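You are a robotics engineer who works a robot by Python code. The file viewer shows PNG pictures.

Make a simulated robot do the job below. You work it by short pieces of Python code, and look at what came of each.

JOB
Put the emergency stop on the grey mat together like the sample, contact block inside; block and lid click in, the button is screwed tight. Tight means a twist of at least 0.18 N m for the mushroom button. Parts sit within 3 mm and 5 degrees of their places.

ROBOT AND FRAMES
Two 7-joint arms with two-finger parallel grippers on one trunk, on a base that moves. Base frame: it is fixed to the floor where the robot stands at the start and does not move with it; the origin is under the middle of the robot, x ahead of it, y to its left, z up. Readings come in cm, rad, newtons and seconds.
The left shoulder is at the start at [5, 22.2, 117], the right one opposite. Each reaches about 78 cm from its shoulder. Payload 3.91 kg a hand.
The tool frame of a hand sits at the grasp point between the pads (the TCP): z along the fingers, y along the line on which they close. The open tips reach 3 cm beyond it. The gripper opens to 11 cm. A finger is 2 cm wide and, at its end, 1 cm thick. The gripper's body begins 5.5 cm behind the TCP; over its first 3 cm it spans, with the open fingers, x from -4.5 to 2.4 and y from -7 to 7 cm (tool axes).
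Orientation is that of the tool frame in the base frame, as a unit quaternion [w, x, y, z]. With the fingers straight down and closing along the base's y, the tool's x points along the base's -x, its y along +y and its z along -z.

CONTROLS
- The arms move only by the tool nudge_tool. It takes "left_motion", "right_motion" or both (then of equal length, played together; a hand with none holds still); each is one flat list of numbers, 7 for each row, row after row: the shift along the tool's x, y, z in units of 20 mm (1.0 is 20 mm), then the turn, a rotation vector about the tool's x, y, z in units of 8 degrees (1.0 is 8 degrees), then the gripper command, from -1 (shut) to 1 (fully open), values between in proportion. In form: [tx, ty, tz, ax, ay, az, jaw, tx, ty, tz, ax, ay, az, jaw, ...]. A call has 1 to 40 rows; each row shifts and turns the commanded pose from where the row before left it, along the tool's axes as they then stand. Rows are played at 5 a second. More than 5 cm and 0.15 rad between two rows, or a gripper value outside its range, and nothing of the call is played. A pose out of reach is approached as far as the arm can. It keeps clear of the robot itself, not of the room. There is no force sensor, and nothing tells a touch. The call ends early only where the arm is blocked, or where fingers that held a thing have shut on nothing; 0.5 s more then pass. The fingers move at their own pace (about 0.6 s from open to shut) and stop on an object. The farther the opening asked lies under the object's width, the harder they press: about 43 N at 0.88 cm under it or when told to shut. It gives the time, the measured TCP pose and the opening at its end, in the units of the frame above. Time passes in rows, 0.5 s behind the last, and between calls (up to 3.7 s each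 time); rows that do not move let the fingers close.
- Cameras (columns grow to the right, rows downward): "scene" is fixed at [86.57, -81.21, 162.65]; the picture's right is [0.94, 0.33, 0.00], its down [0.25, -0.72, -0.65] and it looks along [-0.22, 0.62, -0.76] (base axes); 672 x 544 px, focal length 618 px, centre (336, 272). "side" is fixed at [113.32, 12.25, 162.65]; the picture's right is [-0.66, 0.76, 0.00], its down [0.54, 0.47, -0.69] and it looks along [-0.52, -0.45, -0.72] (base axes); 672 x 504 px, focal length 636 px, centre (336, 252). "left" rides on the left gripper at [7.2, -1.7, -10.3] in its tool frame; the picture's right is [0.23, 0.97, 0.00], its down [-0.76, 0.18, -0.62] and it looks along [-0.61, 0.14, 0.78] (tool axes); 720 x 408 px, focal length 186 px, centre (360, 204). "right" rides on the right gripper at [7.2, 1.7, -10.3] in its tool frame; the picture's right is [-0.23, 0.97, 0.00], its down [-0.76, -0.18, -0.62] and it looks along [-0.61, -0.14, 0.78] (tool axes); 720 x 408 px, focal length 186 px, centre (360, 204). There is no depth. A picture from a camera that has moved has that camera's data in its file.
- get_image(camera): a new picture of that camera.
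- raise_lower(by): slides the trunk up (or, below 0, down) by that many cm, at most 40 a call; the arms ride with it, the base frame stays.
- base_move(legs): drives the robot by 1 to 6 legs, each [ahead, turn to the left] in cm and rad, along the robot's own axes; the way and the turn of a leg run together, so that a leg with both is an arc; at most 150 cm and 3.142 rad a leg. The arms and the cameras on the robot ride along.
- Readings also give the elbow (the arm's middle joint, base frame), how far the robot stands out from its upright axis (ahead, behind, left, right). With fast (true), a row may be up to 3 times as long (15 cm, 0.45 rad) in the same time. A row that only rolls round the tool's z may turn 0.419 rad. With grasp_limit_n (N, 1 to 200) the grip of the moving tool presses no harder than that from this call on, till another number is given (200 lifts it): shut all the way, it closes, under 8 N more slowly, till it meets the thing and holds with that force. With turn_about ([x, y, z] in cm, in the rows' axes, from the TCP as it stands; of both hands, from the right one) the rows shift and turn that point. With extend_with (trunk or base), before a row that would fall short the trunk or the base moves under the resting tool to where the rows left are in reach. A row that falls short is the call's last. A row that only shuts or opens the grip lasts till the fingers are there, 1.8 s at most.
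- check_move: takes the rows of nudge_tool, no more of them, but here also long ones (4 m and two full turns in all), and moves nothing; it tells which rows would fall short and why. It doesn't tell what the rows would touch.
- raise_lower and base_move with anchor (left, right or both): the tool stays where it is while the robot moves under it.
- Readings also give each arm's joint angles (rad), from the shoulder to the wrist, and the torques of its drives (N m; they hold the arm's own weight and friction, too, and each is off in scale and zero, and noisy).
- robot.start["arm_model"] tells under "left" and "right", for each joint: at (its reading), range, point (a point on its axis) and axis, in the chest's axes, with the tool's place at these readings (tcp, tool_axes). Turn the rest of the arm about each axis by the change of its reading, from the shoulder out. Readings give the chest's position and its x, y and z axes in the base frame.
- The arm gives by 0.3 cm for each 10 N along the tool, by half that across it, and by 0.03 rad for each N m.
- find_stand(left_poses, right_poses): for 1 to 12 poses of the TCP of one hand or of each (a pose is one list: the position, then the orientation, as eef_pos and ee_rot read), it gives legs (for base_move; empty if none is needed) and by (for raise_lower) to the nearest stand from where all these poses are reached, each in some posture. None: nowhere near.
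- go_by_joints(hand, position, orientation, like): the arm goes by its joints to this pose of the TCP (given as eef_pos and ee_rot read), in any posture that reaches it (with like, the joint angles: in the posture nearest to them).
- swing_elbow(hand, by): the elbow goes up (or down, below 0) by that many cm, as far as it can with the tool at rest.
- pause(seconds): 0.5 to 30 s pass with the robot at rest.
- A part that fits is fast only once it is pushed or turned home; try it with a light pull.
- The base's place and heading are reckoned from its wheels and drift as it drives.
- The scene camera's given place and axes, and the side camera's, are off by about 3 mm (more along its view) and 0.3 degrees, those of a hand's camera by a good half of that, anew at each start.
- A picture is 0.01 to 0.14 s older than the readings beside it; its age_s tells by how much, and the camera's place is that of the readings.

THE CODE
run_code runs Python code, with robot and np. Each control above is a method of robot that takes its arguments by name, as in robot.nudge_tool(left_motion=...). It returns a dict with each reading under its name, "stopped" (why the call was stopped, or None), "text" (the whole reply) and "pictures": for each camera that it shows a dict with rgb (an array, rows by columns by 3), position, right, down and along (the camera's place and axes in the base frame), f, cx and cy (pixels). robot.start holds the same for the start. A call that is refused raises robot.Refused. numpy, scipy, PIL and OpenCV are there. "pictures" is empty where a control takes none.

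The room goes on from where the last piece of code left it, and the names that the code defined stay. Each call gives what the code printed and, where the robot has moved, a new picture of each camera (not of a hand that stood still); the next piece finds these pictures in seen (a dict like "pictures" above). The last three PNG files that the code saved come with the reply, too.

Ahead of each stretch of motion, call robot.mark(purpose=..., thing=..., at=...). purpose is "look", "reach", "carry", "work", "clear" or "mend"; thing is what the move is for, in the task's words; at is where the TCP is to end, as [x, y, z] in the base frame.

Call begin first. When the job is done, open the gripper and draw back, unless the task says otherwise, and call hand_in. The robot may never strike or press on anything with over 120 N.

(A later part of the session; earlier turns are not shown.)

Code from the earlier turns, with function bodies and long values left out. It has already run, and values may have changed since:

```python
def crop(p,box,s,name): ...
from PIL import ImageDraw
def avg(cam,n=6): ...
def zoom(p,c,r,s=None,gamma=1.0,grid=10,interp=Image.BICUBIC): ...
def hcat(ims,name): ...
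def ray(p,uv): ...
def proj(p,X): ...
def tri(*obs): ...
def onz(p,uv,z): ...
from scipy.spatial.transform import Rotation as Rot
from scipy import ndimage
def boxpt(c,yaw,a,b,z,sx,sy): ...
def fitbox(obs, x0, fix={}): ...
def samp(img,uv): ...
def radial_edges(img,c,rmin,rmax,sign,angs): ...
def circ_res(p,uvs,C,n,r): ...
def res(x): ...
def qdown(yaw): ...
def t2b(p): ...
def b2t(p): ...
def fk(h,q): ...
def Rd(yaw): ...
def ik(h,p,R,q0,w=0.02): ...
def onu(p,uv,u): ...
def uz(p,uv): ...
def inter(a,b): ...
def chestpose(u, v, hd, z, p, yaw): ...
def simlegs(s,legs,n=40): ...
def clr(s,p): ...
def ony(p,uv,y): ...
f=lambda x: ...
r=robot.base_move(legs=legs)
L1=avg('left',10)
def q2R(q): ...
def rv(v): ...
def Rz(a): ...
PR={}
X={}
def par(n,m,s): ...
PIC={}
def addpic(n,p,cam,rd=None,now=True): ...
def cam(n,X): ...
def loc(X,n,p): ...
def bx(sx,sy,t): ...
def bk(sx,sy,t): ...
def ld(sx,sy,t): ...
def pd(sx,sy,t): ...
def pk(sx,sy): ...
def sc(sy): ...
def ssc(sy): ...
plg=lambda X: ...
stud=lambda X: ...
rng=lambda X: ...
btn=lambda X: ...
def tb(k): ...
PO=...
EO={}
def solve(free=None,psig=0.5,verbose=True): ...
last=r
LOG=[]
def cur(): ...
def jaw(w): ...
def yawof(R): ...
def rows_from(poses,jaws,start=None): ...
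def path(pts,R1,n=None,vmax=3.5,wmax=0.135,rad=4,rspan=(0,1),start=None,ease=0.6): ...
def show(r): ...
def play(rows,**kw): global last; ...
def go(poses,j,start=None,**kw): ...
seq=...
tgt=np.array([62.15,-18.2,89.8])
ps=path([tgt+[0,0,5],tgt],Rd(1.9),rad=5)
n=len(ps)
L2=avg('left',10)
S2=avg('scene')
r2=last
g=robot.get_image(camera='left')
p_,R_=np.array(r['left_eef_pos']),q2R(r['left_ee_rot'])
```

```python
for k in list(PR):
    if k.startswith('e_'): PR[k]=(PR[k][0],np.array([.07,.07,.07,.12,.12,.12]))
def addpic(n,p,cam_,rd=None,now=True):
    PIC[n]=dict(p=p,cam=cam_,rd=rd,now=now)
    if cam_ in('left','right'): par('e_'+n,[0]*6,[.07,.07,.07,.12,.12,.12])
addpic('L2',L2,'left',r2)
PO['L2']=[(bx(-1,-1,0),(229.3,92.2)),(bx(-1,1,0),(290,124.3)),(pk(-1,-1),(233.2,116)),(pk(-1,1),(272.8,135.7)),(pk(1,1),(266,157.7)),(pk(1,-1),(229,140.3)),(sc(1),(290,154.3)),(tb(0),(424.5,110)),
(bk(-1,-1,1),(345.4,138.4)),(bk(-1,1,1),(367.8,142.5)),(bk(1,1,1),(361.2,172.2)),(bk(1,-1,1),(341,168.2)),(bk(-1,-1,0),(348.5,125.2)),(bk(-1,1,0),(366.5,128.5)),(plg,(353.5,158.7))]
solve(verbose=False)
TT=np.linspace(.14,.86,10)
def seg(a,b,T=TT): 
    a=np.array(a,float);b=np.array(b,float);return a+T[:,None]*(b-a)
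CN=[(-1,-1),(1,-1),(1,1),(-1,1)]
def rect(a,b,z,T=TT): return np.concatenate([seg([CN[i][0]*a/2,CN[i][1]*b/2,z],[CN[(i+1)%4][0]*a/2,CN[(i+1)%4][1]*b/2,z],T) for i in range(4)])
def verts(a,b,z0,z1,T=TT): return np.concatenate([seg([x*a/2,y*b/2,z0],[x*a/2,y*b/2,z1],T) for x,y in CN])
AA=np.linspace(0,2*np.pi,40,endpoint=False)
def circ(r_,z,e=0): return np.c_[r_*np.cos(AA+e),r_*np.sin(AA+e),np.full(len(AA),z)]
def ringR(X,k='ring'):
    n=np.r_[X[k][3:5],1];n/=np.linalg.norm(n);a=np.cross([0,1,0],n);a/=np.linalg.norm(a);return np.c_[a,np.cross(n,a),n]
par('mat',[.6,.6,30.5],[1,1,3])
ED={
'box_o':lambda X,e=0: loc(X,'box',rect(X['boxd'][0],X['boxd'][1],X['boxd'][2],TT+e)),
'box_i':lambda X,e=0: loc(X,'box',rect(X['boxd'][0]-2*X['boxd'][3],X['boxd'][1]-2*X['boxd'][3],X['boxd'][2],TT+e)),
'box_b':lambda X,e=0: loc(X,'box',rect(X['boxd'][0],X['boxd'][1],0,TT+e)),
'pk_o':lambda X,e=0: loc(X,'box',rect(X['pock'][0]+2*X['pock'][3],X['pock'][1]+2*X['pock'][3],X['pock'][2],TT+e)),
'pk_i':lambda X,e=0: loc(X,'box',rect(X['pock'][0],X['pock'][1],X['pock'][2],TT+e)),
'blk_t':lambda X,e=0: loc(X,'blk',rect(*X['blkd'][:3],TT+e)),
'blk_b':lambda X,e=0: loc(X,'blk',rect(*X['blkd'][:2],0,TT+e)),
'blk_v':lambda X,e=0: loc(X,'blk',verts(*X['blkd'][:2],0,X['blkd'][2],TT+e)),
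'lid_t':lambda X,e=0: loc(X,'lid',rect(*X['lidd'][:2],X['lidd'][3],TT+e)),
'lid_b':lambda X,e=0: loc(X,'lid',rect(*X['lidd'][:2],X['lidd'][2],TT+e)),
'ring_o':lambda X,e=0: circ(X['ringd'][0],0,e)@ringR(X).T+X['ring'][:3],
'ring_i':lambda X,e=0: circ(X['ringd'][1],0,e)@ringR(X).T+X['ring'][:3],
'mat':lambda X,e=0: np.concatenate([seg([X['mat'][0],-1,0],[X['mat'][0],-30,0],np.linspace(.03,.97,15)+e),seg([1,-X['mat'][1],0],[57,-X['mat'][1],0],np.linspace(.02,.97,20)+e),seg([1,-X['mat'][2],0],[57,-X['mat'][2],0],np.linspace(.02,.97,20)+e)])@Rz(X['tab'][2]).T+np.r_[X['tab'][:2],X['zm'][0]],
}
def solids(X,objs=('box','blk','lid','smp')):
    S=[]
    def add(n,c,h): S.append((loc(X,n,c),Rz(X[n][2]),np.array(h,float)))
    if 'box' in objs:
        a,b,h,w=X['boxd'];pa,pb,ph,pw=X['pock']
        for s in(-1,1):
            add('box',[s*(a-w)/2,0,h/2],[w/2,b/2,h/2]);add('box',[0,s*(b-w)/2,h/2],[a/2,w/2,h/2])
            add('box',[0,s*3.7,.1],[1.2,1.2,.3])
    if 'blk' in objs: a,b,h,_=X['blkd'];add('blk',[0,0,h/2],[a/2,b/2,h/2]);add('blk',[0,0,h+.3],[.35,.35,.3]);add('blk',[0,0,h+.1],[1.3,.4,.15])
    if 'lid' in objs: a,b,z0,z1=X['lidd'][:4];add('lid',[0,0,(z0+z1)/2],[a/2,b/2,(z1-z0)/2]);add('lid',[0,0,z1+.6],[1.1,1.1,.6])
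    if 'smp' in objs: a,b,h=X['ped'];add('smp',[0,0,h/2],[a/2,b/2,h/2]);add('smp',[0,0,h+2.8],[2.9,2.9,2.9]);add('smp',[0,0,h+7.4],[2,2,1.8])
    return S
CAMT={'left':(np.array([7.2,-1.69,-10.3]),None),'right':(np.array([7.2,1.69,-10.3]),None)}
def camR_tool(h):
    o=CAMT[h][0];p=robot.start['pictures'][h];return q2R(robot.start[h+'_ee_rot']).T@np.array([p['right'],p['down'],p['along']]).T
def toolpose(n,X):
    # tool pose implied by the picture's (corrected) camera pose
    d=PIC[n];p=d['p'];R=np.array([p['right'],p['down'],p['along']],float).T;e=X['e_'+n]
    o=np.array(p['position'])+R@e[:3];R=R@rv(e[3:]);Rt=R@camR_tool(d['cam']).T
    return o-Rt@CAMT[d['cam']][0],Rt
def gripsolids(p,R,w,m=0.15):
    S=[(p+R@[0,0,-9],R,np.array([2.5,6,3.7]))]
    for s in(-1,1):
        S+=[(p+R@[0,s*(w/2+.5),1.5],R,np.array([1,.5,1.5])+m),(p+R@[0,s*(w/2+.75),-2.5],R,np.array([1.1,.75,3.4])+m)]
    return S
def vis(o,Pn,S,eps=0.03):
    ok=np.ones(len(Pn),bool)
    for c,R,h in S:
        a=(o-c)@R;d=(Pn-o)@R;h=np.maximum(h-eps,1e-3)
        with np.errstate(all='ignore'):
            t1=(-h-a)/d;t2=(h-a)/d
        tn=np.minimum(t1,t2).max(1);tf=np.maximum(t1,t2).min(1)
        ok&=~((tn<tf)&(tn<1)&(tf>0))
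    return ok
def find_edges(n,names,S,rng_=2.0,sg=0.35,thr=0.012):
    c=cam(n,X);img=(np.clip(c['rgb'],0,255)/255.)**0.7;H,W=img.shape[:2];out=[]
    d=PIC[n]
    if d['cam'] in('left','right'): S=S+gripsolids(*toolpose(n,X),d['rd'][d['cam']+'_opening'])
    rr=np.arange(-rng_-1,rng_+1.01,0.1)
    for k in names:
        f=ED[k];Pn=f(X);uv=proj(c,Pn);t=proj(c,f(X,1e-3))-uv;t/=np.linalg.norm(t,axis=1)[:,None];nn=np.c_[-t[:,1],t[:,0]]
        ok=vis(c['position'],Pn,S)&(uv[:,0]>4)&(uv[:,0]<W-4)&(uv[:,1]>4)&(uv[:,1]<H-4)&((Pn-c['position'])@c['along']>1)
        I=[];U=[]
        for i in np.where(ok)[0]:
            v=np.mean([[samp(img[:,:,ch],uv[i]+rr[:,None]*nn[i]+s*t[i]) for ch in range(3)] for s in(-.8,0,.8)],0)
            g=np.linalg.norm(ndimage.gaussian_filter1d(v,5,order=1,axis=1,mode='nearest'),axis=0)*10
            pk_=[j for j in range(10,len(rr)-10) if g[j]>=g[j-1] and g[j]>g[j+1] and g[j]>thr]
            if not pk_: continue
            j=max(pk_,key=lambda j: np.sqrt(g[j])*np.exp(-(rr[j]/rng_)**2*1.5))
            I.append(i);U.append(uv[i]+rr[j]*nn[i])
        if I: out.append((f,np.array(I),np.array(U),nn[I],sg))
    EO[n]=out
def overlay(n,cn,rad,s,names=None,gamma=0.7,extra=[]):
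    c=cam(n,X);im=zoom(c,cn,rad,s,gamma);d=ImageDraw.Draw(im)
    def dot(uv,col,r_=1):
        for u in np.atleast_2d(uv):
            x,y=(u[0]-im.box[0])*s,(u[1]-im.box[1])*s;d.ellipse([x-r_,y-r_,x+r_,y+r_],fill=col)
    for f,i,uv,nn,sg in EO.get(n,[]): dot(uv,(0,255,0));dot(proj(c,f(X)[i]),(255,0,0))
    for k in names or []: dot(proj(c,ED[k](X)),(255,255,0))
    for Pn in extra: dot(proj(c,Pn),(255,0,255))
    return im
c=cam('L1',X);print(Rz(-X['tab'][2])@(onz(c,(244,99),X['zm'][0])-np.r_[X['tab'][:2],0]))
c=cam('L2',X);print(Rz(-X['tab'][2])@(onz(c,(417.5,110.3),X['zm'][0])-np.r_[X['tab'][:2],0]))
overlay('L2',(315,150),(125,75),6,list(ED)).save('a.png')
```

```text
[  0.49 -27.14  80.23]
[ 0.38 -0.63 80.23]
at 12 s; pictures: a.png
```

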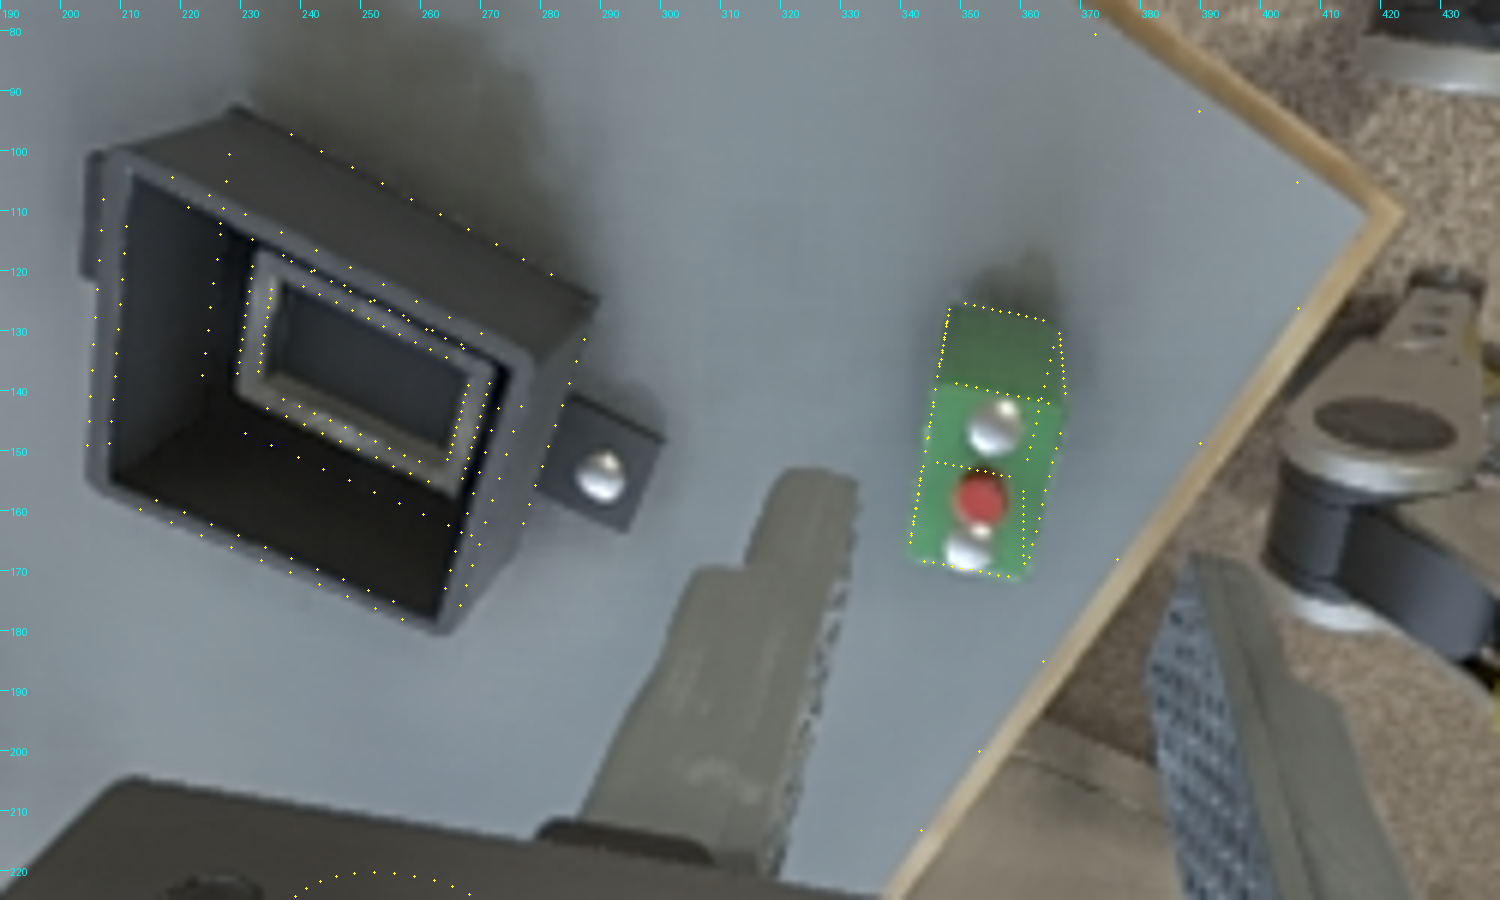

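```python
par('mat',[.45,.6,27.14],[1,1,3])
ED['mat']=lambda X,e=0: np.concatenate([seg([X['mat'][0],-1,0],[X['mat'][0],-27,0],np.linspace(.03,.97,15)+e),seg([1,-X['mat'][1],0],[57,-X['mat'][1],0],np.linspace(.02,.97,20)+e),seg([1,-X['mat'][2],0],[57,-X['mat'][2],0],np.linspace(.02,.97,20)+e)])@Rz(X['tab'][2]).T+np.r_[X['tab'][:2],X['zm'][0]]
ALL=list(ED)
for it in range(2):
    for n in ('S0','D0','L0','L1','R1','L2'): find_edges(n,ALL,solids(X),rng_=1.5,sg=0.5)
    solve(psig=0.8,verbose=2*it)
def fingerpts(n):
    p,R=toolpose(n,X);w=PIC[n]['rd']['left_opening'];T=np.linspace(0,1,12);o=[]
    for s in(-1,1):
        o+=[seg([1,s*w/2,-3],[1,s*w/2,3],T),seg([-1,s*w/2,-3],[-1,s*w/2,3],T),seg([-1,s*w/2,3],[1,s*w/2,3],T),seg([1,s*w/2,3],[1,s*(w/2+1),3],T)]
    return np.concatenate(o)@R.T+p
overlay('L2',(315,150),(125,75),6,extra=[fingerpts('L2')]).save('a.png')
overlay('L1',(380,130),(150,95),5,extra=[fingerpts('L1')]).save('b.png')
print(toolpose('L2',X)[0],yawof(toolpose('L2',X)[1]))
```

```text
{'pS0': 0.44, 'eS0': 0.67, 'pD0': 0.51, 'eD0': 0.77, 'pL0': 1.48, 'eL0': 0.21, 'pR0': 0.68, 'pL1': 0.52, 'eL1': 0.69, 'pR1': 0.89, 'eR1': 0.86, 'pL2': 0.48, 'eL2': 0.63}
G [ 3.64 -0.7   2.62] +- [0.13 0.13 0.16]
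scene [ 0.16  0.2   0.13 -0.19 -0.32  0.17] +- [0.19 0.18 0.26 0.09 0.1  0.1 ]
side [-0.18 -0.06  0.26  0.2  -0.13 -0.11] +- [0.19 0.17 0.26 0.08 0.1  0.1 ]
left [ 0.07  0.15  0.03  0.18 -0.01  0.04] +- [0.07 0.09 0.11 0.09 0.09 0.1 ]
right [0.06 0.05 0.11 0.04 0.09 0.09] +- [0.1  0.11 0.13 0.11 0.1  0.11]
zm [80.27] +- [0.16]
box [ 64.31 -28.73 -15.29] +- [0.08 0.08 0.18]
boxd [5.68 5.75 3.16 0.29] +- [0.02 0.02 0.02 0.01]
pock [1.97 2.99 1.07 0.38] +- [0.02 0.02 0.02 0.01]
blk [ 62.2  -18.37   2.85] +- [0.08 0.08 0.27]
blkd [2.86 1.93 3.91 0.57] +- [0.02 0.01 0.02 0.09]
lid [104.03 -34.89  -5.54] +- [0.16 0.13 0.25]
lidd [5.82 5.79 0.53 3.05 1.1  4.07] +- [0.02 0.03 0.04 0.03 0.4  0.1 ]
smp [ 94.12 -36.95 -15.38] +- [0.13 0.12 0.31]
ped [ 7.9  11.86  2.87] +- [0.07 0.08 0.07]
ring [ 79.72 -29.36  80.81   0.04   0.14] +- [0.1  0.09 0.16 0.01 0.01]
ringd [2.81 1.06] +- [0.01 0.01]
btn [ 75.44 -41.07] +- [0.13 0.13]
btnd [2.95] +- [0.14]
tab [ 57.45 -12.48 -15.42  57.63] +- [0.1  0.1  0.12 0.2 ]
scr [3.89 0.51] +- [0.04 0.07]
e_L0 [ 0.01 -0.02  0.01  0.03  0.01  0.07] +- [0.07 0.07 0.07 0.11 0.1  0.11]
e_R0 [ 0.01 -0.01 -0.01  0.01  0.03 -0.01] +- [0.07 0.07 0.07 0.11 0.11 0.12]
e_L1 [-0.04  0.01 -0.01  0.04 -0.01 -0.09] +- [0.06 0.06 0.06 0.1  0.09 0.09]
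e_R1 [0.   0.02 0.02 0.01 0.03 0.07] +- [0.06 0.06 0.07 0.1  0.1  0.1 ]
e_L2 [ 0.05  0.04  0.    0.05 -0.01  0.05] +- [0.06 0.06 0.06 0.09 0.08 0.09]
mat [ 0.39  0.53 27.13] +- [0.06 0.05 0.09]
[ 62.16 -17.88  89.99] 1.8686280812552252
at 12 s; pictures: a.png, b.png
```

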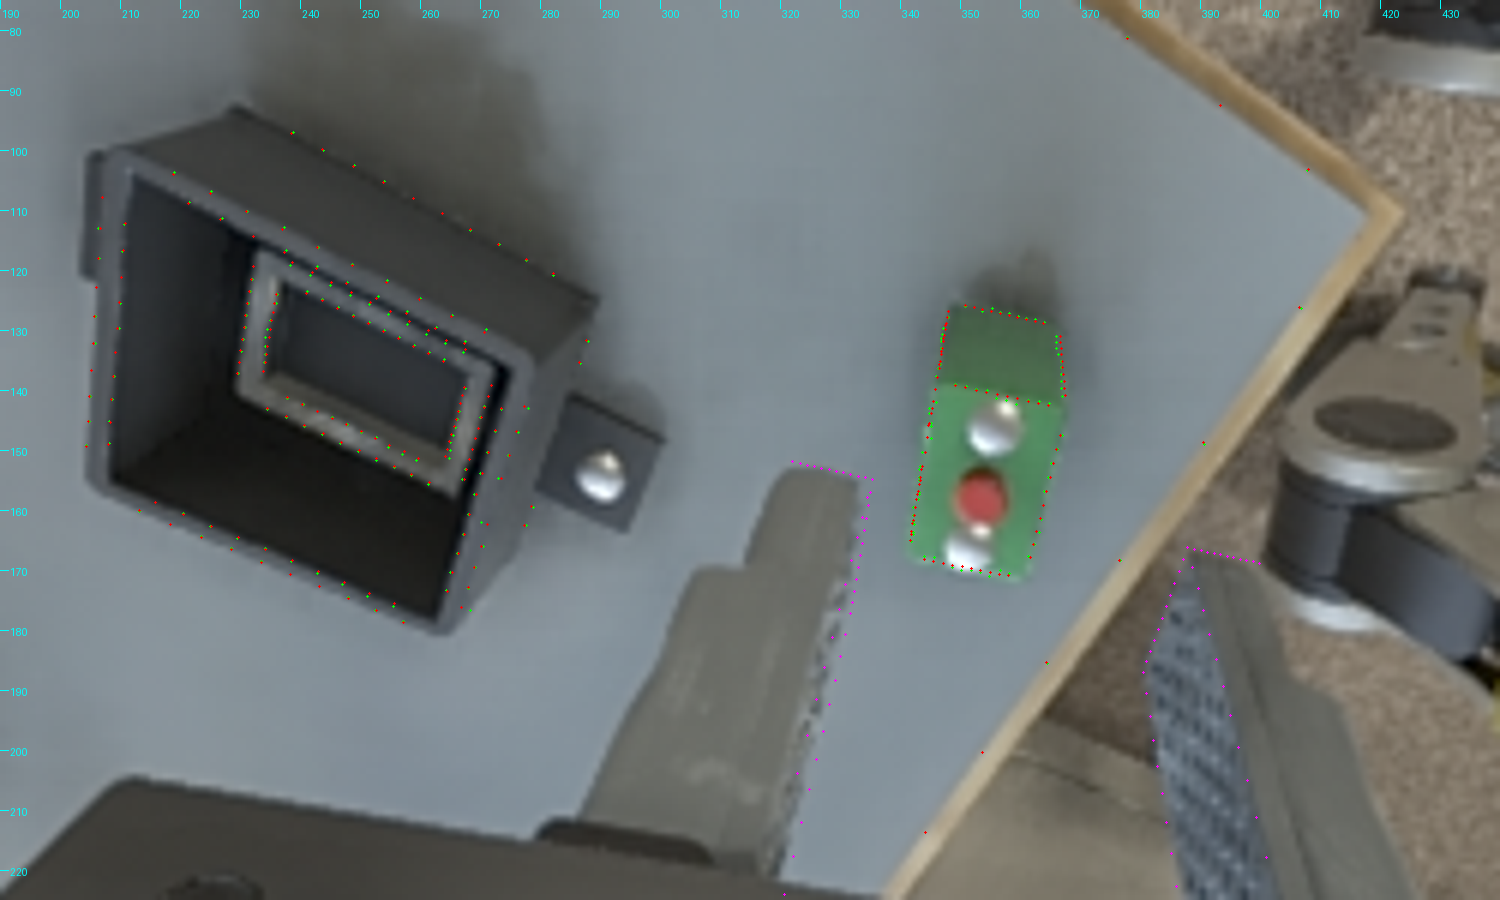

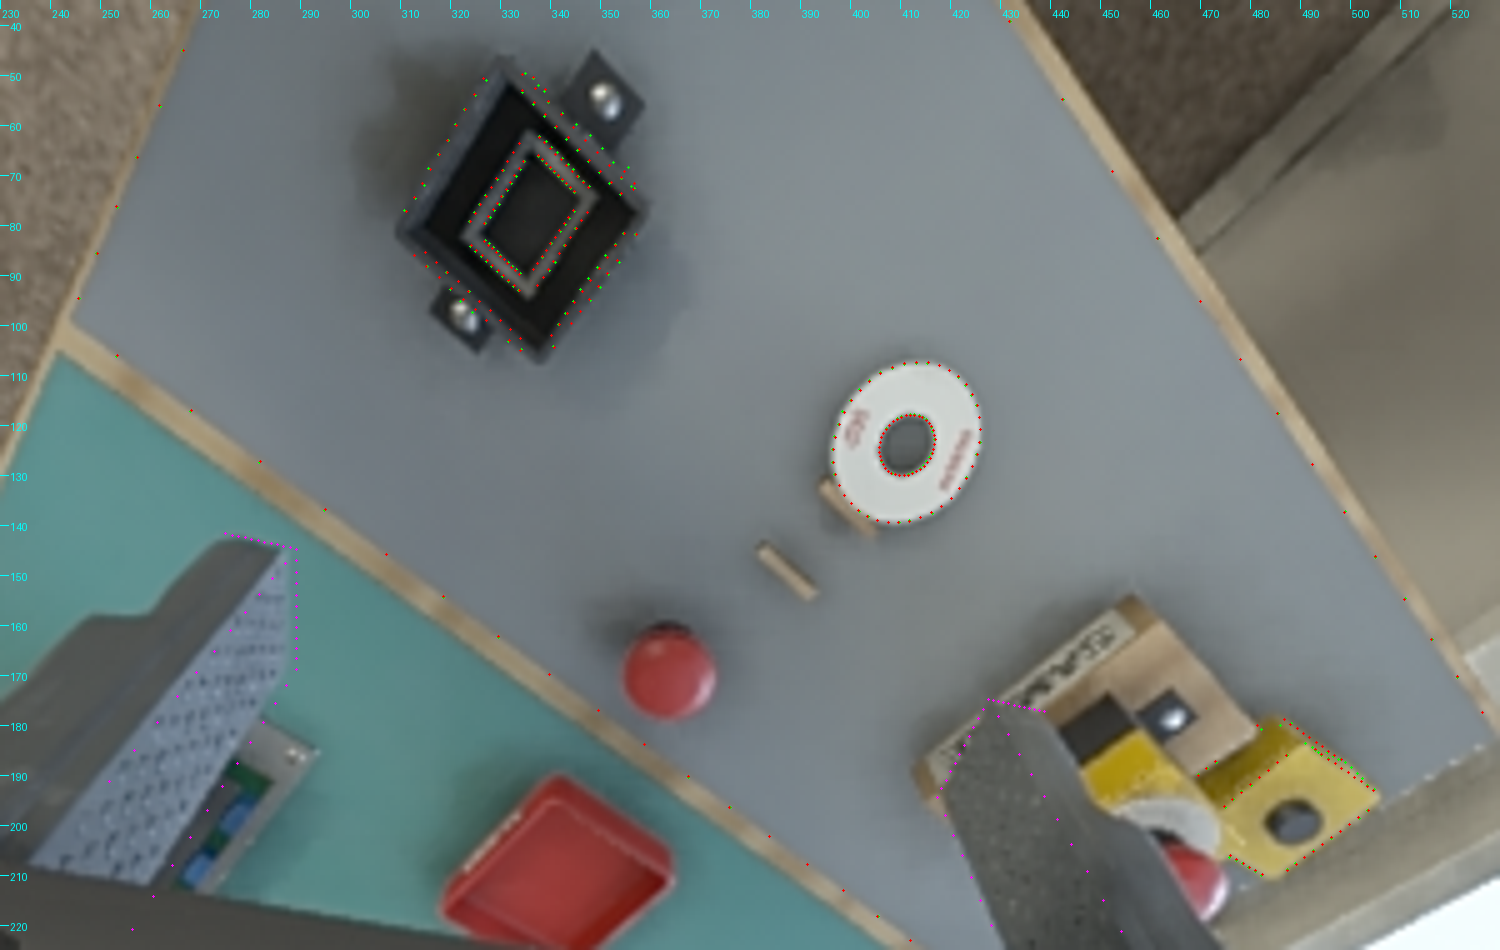

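```python
robot.mark(purpose='reach',thing='contact block',at=[62.2,-18.37,85.6])
st=toolpose('L2',X)
go(path([[62.2,-18.35,85.6]],Rd(2.8),n=4,start=st),jaw(4.2),start=st)
def snap(n,edges,objs,free=None,m=8,rngs=(4,2,1.5)):
    addpic(n,avg('left',m),'left',last)
    for g in rngs:
        find_edges(n,edges,solids(X,objs) if isinstance(objs,tuple) else objs(X),rng_=g,sg=0.5);solve(free=['e_'+n]+(free or []),verbose=False)
    p,R=toolpose(n,X);print(n,'e',X['e_'+n],'tool',p,'yaw %.2f'%yawof(R),'tilt',np.degrees(R[:2,2]));return p,R
p3,R3=snap('L3',ALL,('box','blk','lid','smp'))
print('block in tool',R3.T@(loc(X,'blk',[0,0,X['blkd'][2]])-p3))
overlay('L3',(300,170),(125,75),6,extra=[fingerpts('L3')]).save('a.png')
```

```text
t 13.1 pos [61.93, -18.53, 85.32] yaw 2.86 z-axis [-0.11 -0.  ] open 4.18 stopped None
  q [1.625, -0.024, -2.046, 1.752, -1.606, 1.089, 0.037] tau [11.15, 0.31, 6.44, 0.05, 0.02, 0.07, -0.1] elbow [87.6, -15.99, 117.64] chest [60.98, 13.53, 116.94] [60.93, 13.54, -1.355]
   ["left joints allow a turn about the tool's z of: [2.967, -2.967]"]
left 2.3033908052836796
L3 e [ 0.04  0.02  0.03 -0.03  0.02  0.  ] tool [ 62.11 -18.43  85.44] yaw 2.85 tilt [-0.19  0.03]
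block in tool [-0.1   0.05  1.26]
at 13 s; pictures: scene, left, side, a.png
```

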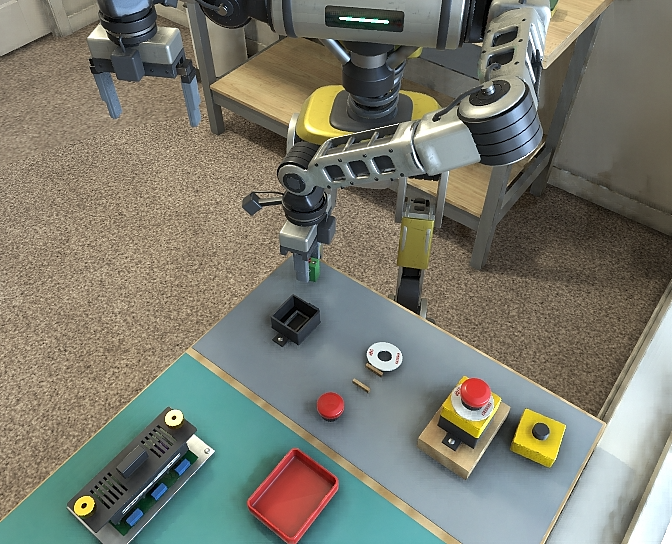

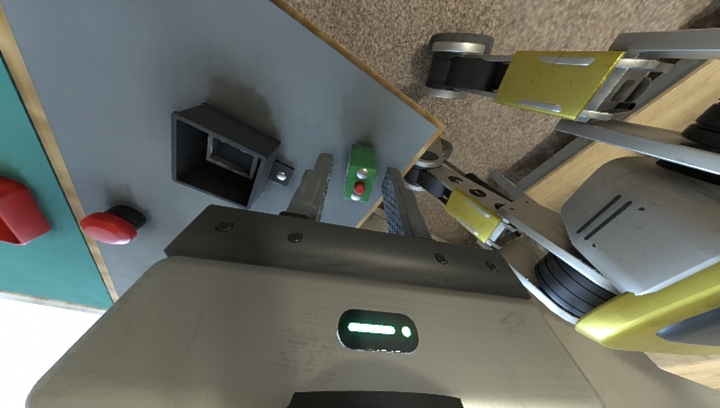

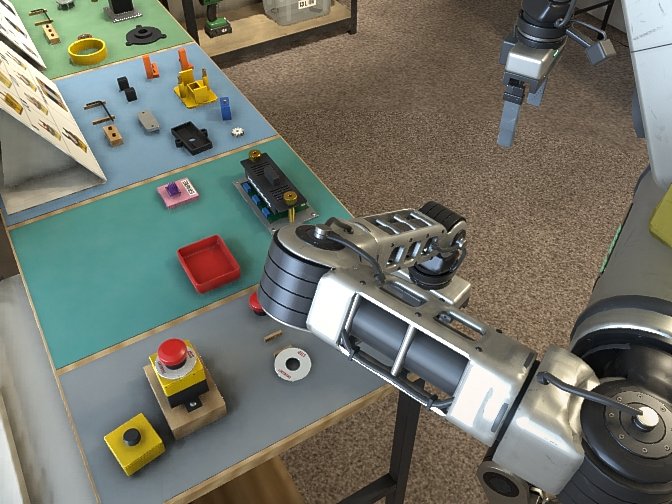

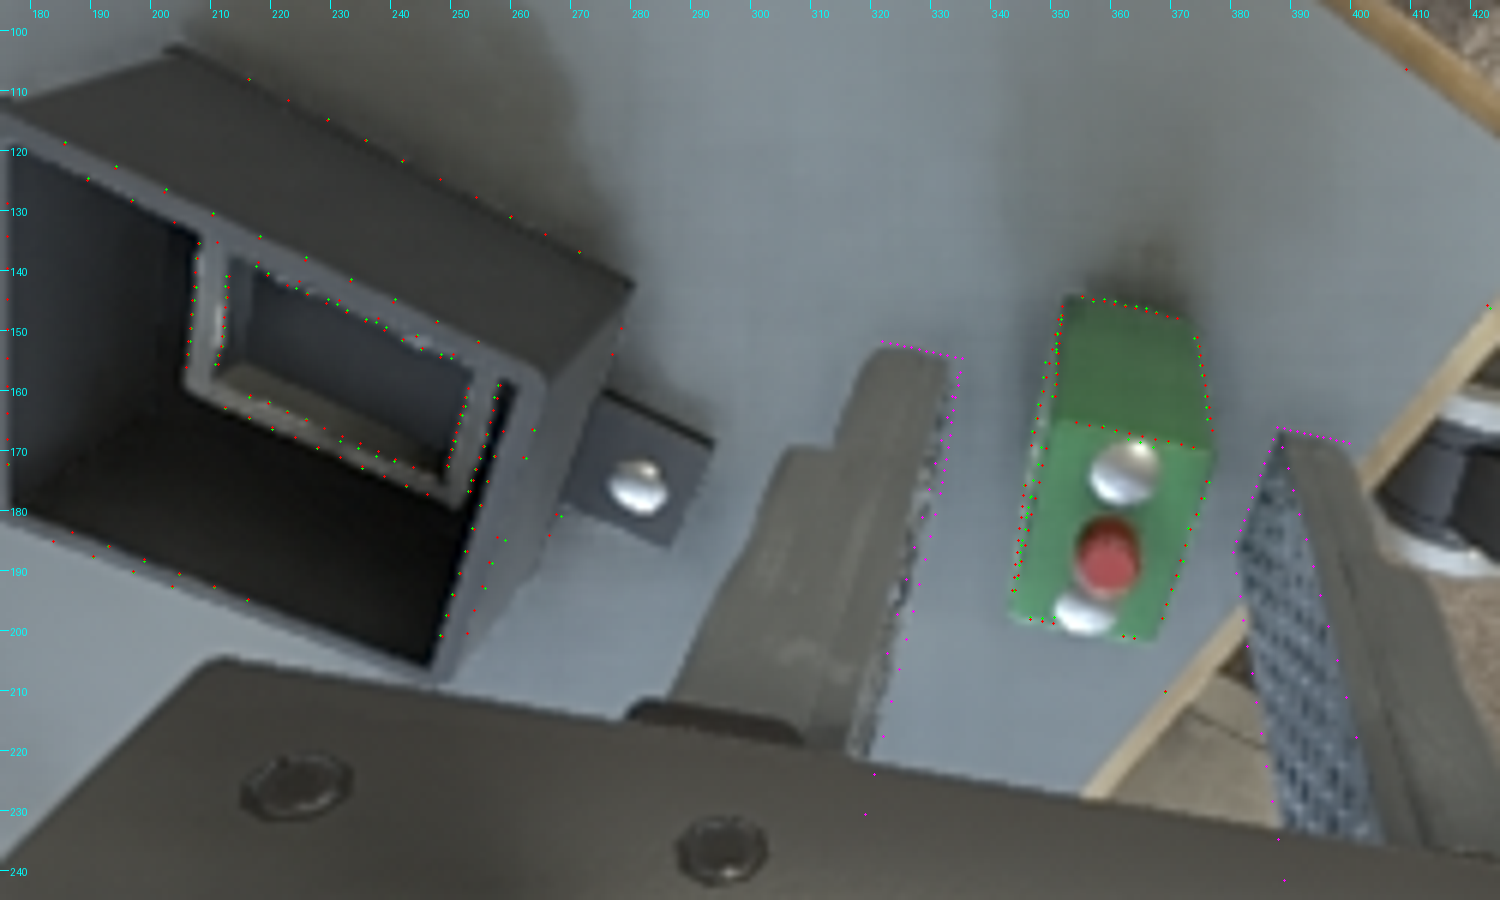

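```python
play([0,0,0,0,0,0,-1]*2)
assert 1.4<last['left_opening']<2.2
Rb=Rd(X['box'][2]+90);tb_=np.r_[X['box'][:2],89.2]-Rb@np.array([-.1,0,0])
robot.mark(purpose='carry',thing='contact block',at=[float(tb_[0]),float(tb_[1]),85.8])
st=(p3,R3)
ps=path([p3+[0,0,6.3],tb_+[0,0,2.6],tb_],Rb,rad=3,rspan=(0.12,0.95),start=st);print(len(ps));print(np.array([p for p,_ in ps]))
go(ps,-1,start=st)
BOXE=['box_o','box_i','box_b','pk_o','pk_i','mat','ring_o','ring_i']
addpic('L4',avg('left',10),'left',last)
overlay('L4',(350,150),(100,75),7,names=BOXE).save('a.png')
```

```text
t 13.9 pos [61.96, -18.47, 85.5] yaw 2.86 z-axis [-0.23 -0.12] open 1.88 stopped None
  q [1.627, -0.023, -2.044, 1.754, -1.606, 1.091, 0.037] tau [11.16, 0.03, 6.09, -0.33, -0.02, 0.02, 0.06] elbow [87.6, -15.99, 117.64] chest [60.99, 13.54, 116.95] [60.93, 13.54, -1.355]
   ["left joints allow a turn about the tool's z of: [2.967, -2.967]"]
14
[[ 62.11 -18.43  85.97]
 [ 62.11 -18.43  86.65]
 [ 62.11 -18.43  87.59]
 [ 62.11 -18.44  88.85]
 [ 62.18 -18.76  90.39]
 [ 62.46 -20.09  91.56]
 [ 62.86 -22.02  91.76]
 [ 63.27 -23.98  91.77]
 [ 63.65 -25.79  91.78]
 [ 63.97 -27.34  91.68]
 [ 64.21 -28.48  91.23]
 [ 64.28 -28.82  90.41]
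 [ 64.28 -28.82  89.73]
 [ 64.28 -28.82  89.2 ]]
t 17.1 pos [64.17, -28.91, 89.23] yaw 74.63 z-axis [-0.09 -0.07] open 1.88 stopped None
  q [1.669, -0.019, -1.993, 1.4, -1.393, 1.173, 0.88] tau [12.53, 0.33, 5.78, -1.13, -0.09, -0.01, -0.01] elbow [87.67, -16.13, 119.09] chest [60.99, 13.53, 116.92] [60.93, 13.54, -1.355]
   ["left joints allow a turn about the tool's z of: [3.84, -2.443]"]
left 3.6581711715317273
at 17 s; pictures: scene, left, side, a.png
```

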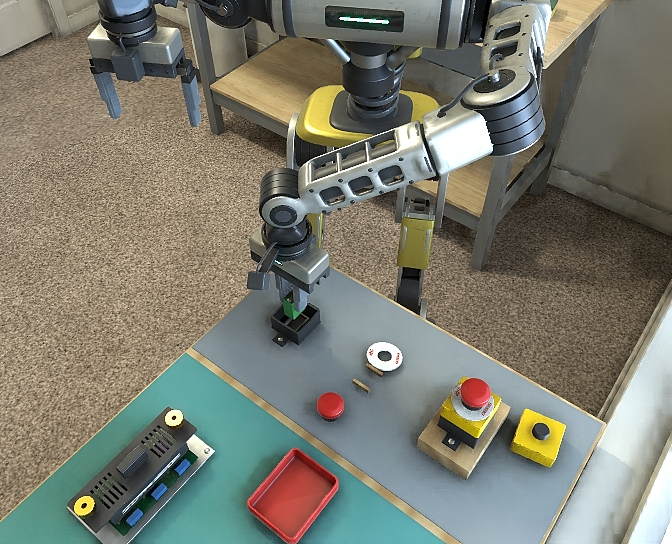

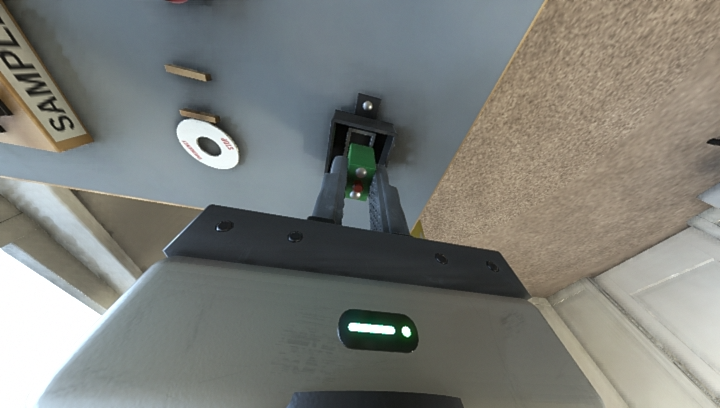

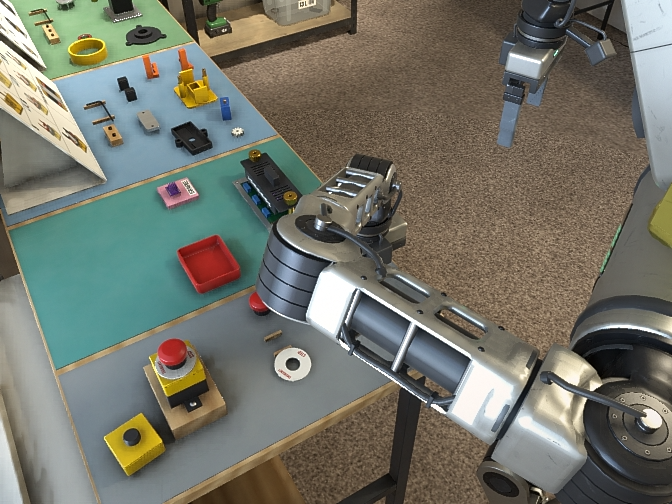

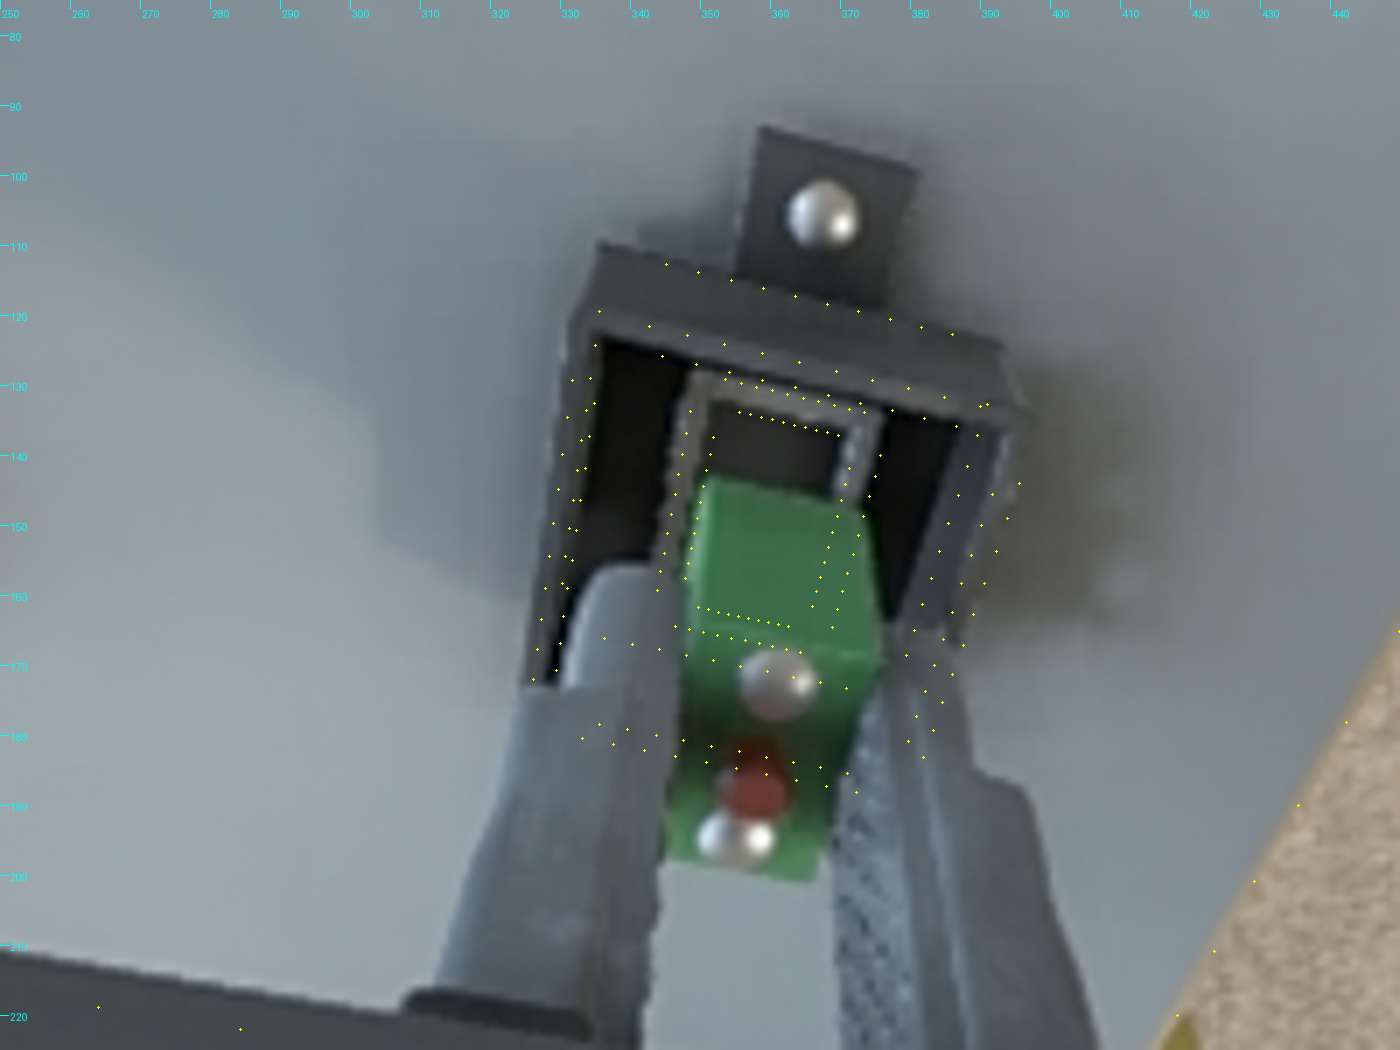

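```python
FL=np.diag([-1,1,-1.])
def heldpose(n,k,X):
    p,R=toolpose(n,X);h=X[k];return p+R@h[:3],R@rv(h[3:])@FL
par('hblk',[-.05,0,5.17,0,0,0],[.3,.04,.05,.3,.5,.3])
def hb_edges(n):
    def f(X,e=0):
        o,R=heldpose(n,'hblk',X);a,b,h,_=X['blkd']
        return np.r_[rect(a,b,h,TT+e),rect(a,b,0,TT+e),verts(a,b,0,h,TT+e)]@R.T+o
    ED['hblk'+n]=f;return 'hblk'+n
def hb_sol(n):
    o,R=heldpose(n,'hblk',X);a,b,h,_=X['blkd']
    return [(o+R@[0,0,h/2],R,np.array([a/2,b/2,h/2])),(o+R@[0,0,h+.1],R,np.array([1.4,.45,.15]))]
PO['L4']=[(sc(-1),(367.6,105.4)),(bx(1,-1,0),(335.4,109.2)),(bx(-1,-1,0),(393.4,124))]
PO['L3']=[(sc(1),(281.2,176)),(bx(-1,-1,0),(204,101.7)),(bx(-1,1,0),(281,142.3))]
for g in (2.5,1.5):
    find_edges('L4',BOXE+[hb_edges('L4')],solids(X,('box','smp'))+hb_sol('L4'),rng_=g,sg=.5);solve(free=['e_L4','hblk'],verbose=False,psig=.8)
def rel(n,k,tk='box',yo=90):
    o,R=heldpose(n,k,X);B=Rz(X[tk][2])
    print(n,'held origin in box frame',B.T@(o-loc(X,tk,[0,0,0])),'rot',np.degrees(Rot.from_matrix(B.T@R@Rz(-yo)).as_rotvec()),'tool',toolpose(n,X)[0])
rel('L4','hblk')
solve(psig=.8,verbose=2);rel('L4','hblk')
overlay('L4',(358,150),(60,60),9).save('a.png')
```

```text
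L4 held origin in box frame [-0.05 -0.02  3.79] rot [ 0.47  0.1  -0.29] tool [ 64.22 -28.77  89.24]
{'pS0': 0.45, 'eS0': 0.68, 'pD0': 0.52, 'eD0': 0.79, 'pL0': 1.48, 'eL0': 0.23, 'pR0': 0.7, 'pL1': 0.53, 'eL1': 0.68, 'pR1': 0.9, 'eR1': 0.88, 'pL2': 0.46, 'eL2': 0.6, 'pL3': 0.37, 'eL3': 0.74, 'pL4': 0.61, 'eL4': 0.83}
G [ 3.64 -0.76  2.61] +- [0.12 0.12 0.15]
scene [ 0.21  0.18  0.13 -0.17 -0.32  0.18] +- [0.18 0.16 0.24 0.09 0.1  0.1 ]
side [-0.19 -0.08  0.22  0.19 -0.12 -0.1 ] +- [0.18 0.16 0.22 0.08 0.1  0.1 ]
left [0.07 0.2  0.05 0.18 0.03 0.06] +- [0.04 0.06 0.07 0.07 0.08 0.09]
right [0.09 0.09 0.13 0.05 0.1  0.11] +- [0.09 0.1  0.12 0.11 0.1  0.11]
zm [80.31] +- [0.09]
box [ 64.33 -28.76 -15.38] +- [0.05 0.04 0.15]
boxd [5.69 5.76 3.15 0.3 ] +- [0.02 0.02 0.01 0.01]
pock [1.99 3.   1.07 0.37] +- [0.01 0.01 0.01 0.01]
blk [ 62.23 -18.41   3.21] +- [0.05 0.05 0.22]
blkd [2.85 1.93 3.91 0.57] +- [0.01 0.01 0.02 0.09]
lid [104.05 -34.93  -5.56] +- [0.1  0.09 0.25]
lidd [5.82 5.79 0.52 3.04 1.1  4.07] +- [0.02 0.03 0.04 0.03 0.4  0.1 ]
smp [ 94.14 -36.99 -15.38] +- [0.09 0.09 0.31]
ped [ 7.9  11.86  2.87] +- [0.07 0.08 0.07]
ring [ 79.74 -29.4   80.84   0.04   0.14] +- [0.06 0.06 0.09 0.01 0.01]
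ringd [2.81 1.07] +- [0.01 0.01]
btn [ 75.47 -41.1 ] +- [0.1  0.11]
btnd [2.94] +- [0.14]
tab [ 57.49 -12.52 -15.44  57.61] +- [0.08 0.07 0.11 0.17]
scr [3.9 0.5] +- [0.03 0.06]
e_L0 [ 0.01 -0.02  0.    0.03 -0.02  0.07] +- [0.07 0.07 0.07 0.11 0.09 0.1 ]
e_R0 [ 0.01 -0.01 -0.01  0.01  0.04 -0.01] +- [0.07 0.07 0.07 0.11 0.11 0.12]
e_L1 [-0.04  0.02 -0.02  0.05 -0.05 -0.08] +- [0.06 0.06 0.05 0.09 0.07 0.07]
e_R1 [0.01 0.02 0.02 0.02 0.02 0.08] +- [0.06 0.06 0.07 0.1  0.09 0.1 ]
e_L2 [ 0.01  0.03 -0.02  0.06 -0.07  0.04] +- [0.04 0.04 0.04 0.08 0.07 0.07]
mat [ 0.39  0.52 27.12] +- [0.06 0.05 0.08]
e_L3 [ 0.    0.    0.01 -0.02 -0.05 -0.  ] +- [0.04 0.04 0.04 0.08 0.07 0.07]
e_L4 [-0.    0.01  0.04 -0.02  0.15  0.02] +- [0.05 0.05 0.05 0.1  0.08 0.07]
hblk [-0.11 -0.01  5.18 -0.01 -0.54  0.2 ] +- [0.06 0.03 0.05 0.25 0.28 0.28]
L4 held origin in box frame [-0.05 -0.02  3.76] rot [ 0.39  0.05 -0.27] tool [ 64.25 -28.85  89.25]
at 17 s; pictures: a.png
```

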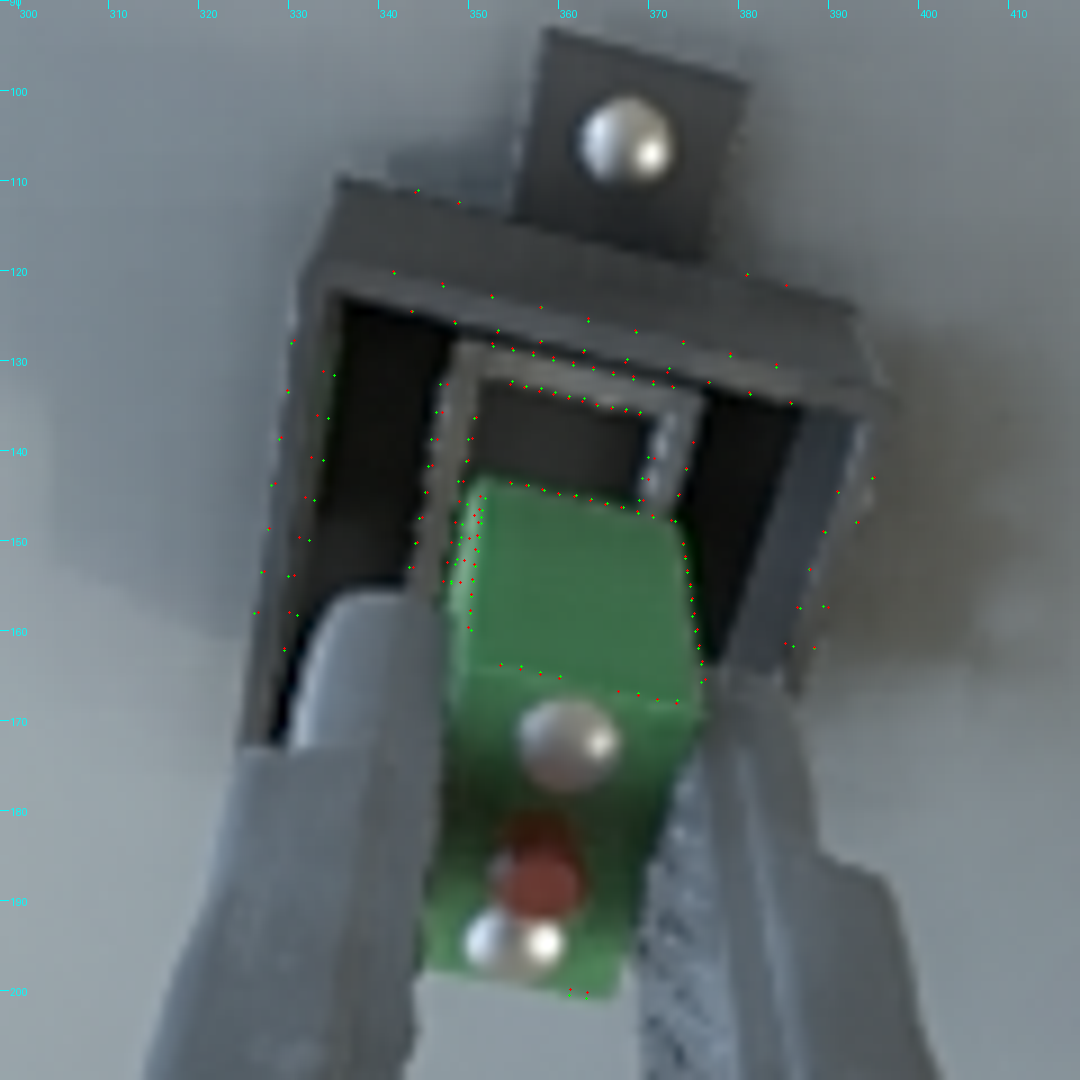

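```python
def dmove(n,d,dyaw=0,j=-1,rows=3,drot=None,**kw):
    st=toolpose(n,X) if isinstance(n,str) else n
    R1=(rv(drot) if drot is not None else Rz(dyaw))@st[1]
    return go(path([st[0]+np.array(d)],R1,n=rows,start=st),j,start=st,**kw)
B=Rz(X['box'][2])
dmove('L4',B@[.05,.02,-2.42],.25,rows=4)
addpic('L5',avg('left',10),'left',last)
for g in (3,2,1.5):
    find_edges('L5',BOXE+[hb_edges('L5')],solids(X,('box','smp'))+hb_sol('L5'),rng_=g,sg=.5);solve(free=['e_L5','hblk'],verbose=False,psig=.8)
rel('L5','hblk');print(X['e_L5'])
overlay('L5',(358,160),(60,60),9).save('a.png')
```

```text
t 18.4 pos [64.31, -28.71, 86.74] yaw 74.89 z-axis [-0.18 -0.14] open 1.88 stopped None
  q [1.623, -0.031, -2.023, 1.375, -1.424, 1.138, 0.887] tau [12.81, 0.6, 6.37, -0.72, -0.05, 0.09, 0.05] elbow [87.35, -16.09, 117.94] chest [60.99, 13.53, 116.92] [60.93, 13.54, -1.355]
   ["left joints allow a turn about the tool's z of: [3.84, -2.094]"]
left 5.670117888312578
L5 held origin in box frame [-0.03  0.08  1.37] rot [ 0.51 -0.07 -0.17] tool [ 64.28 -28.78  86.86]
[ 0.04  0.01  0.11 -0.01 -0.05  0.18]
at 18 s; pictures: scene, left, side, a.png
```

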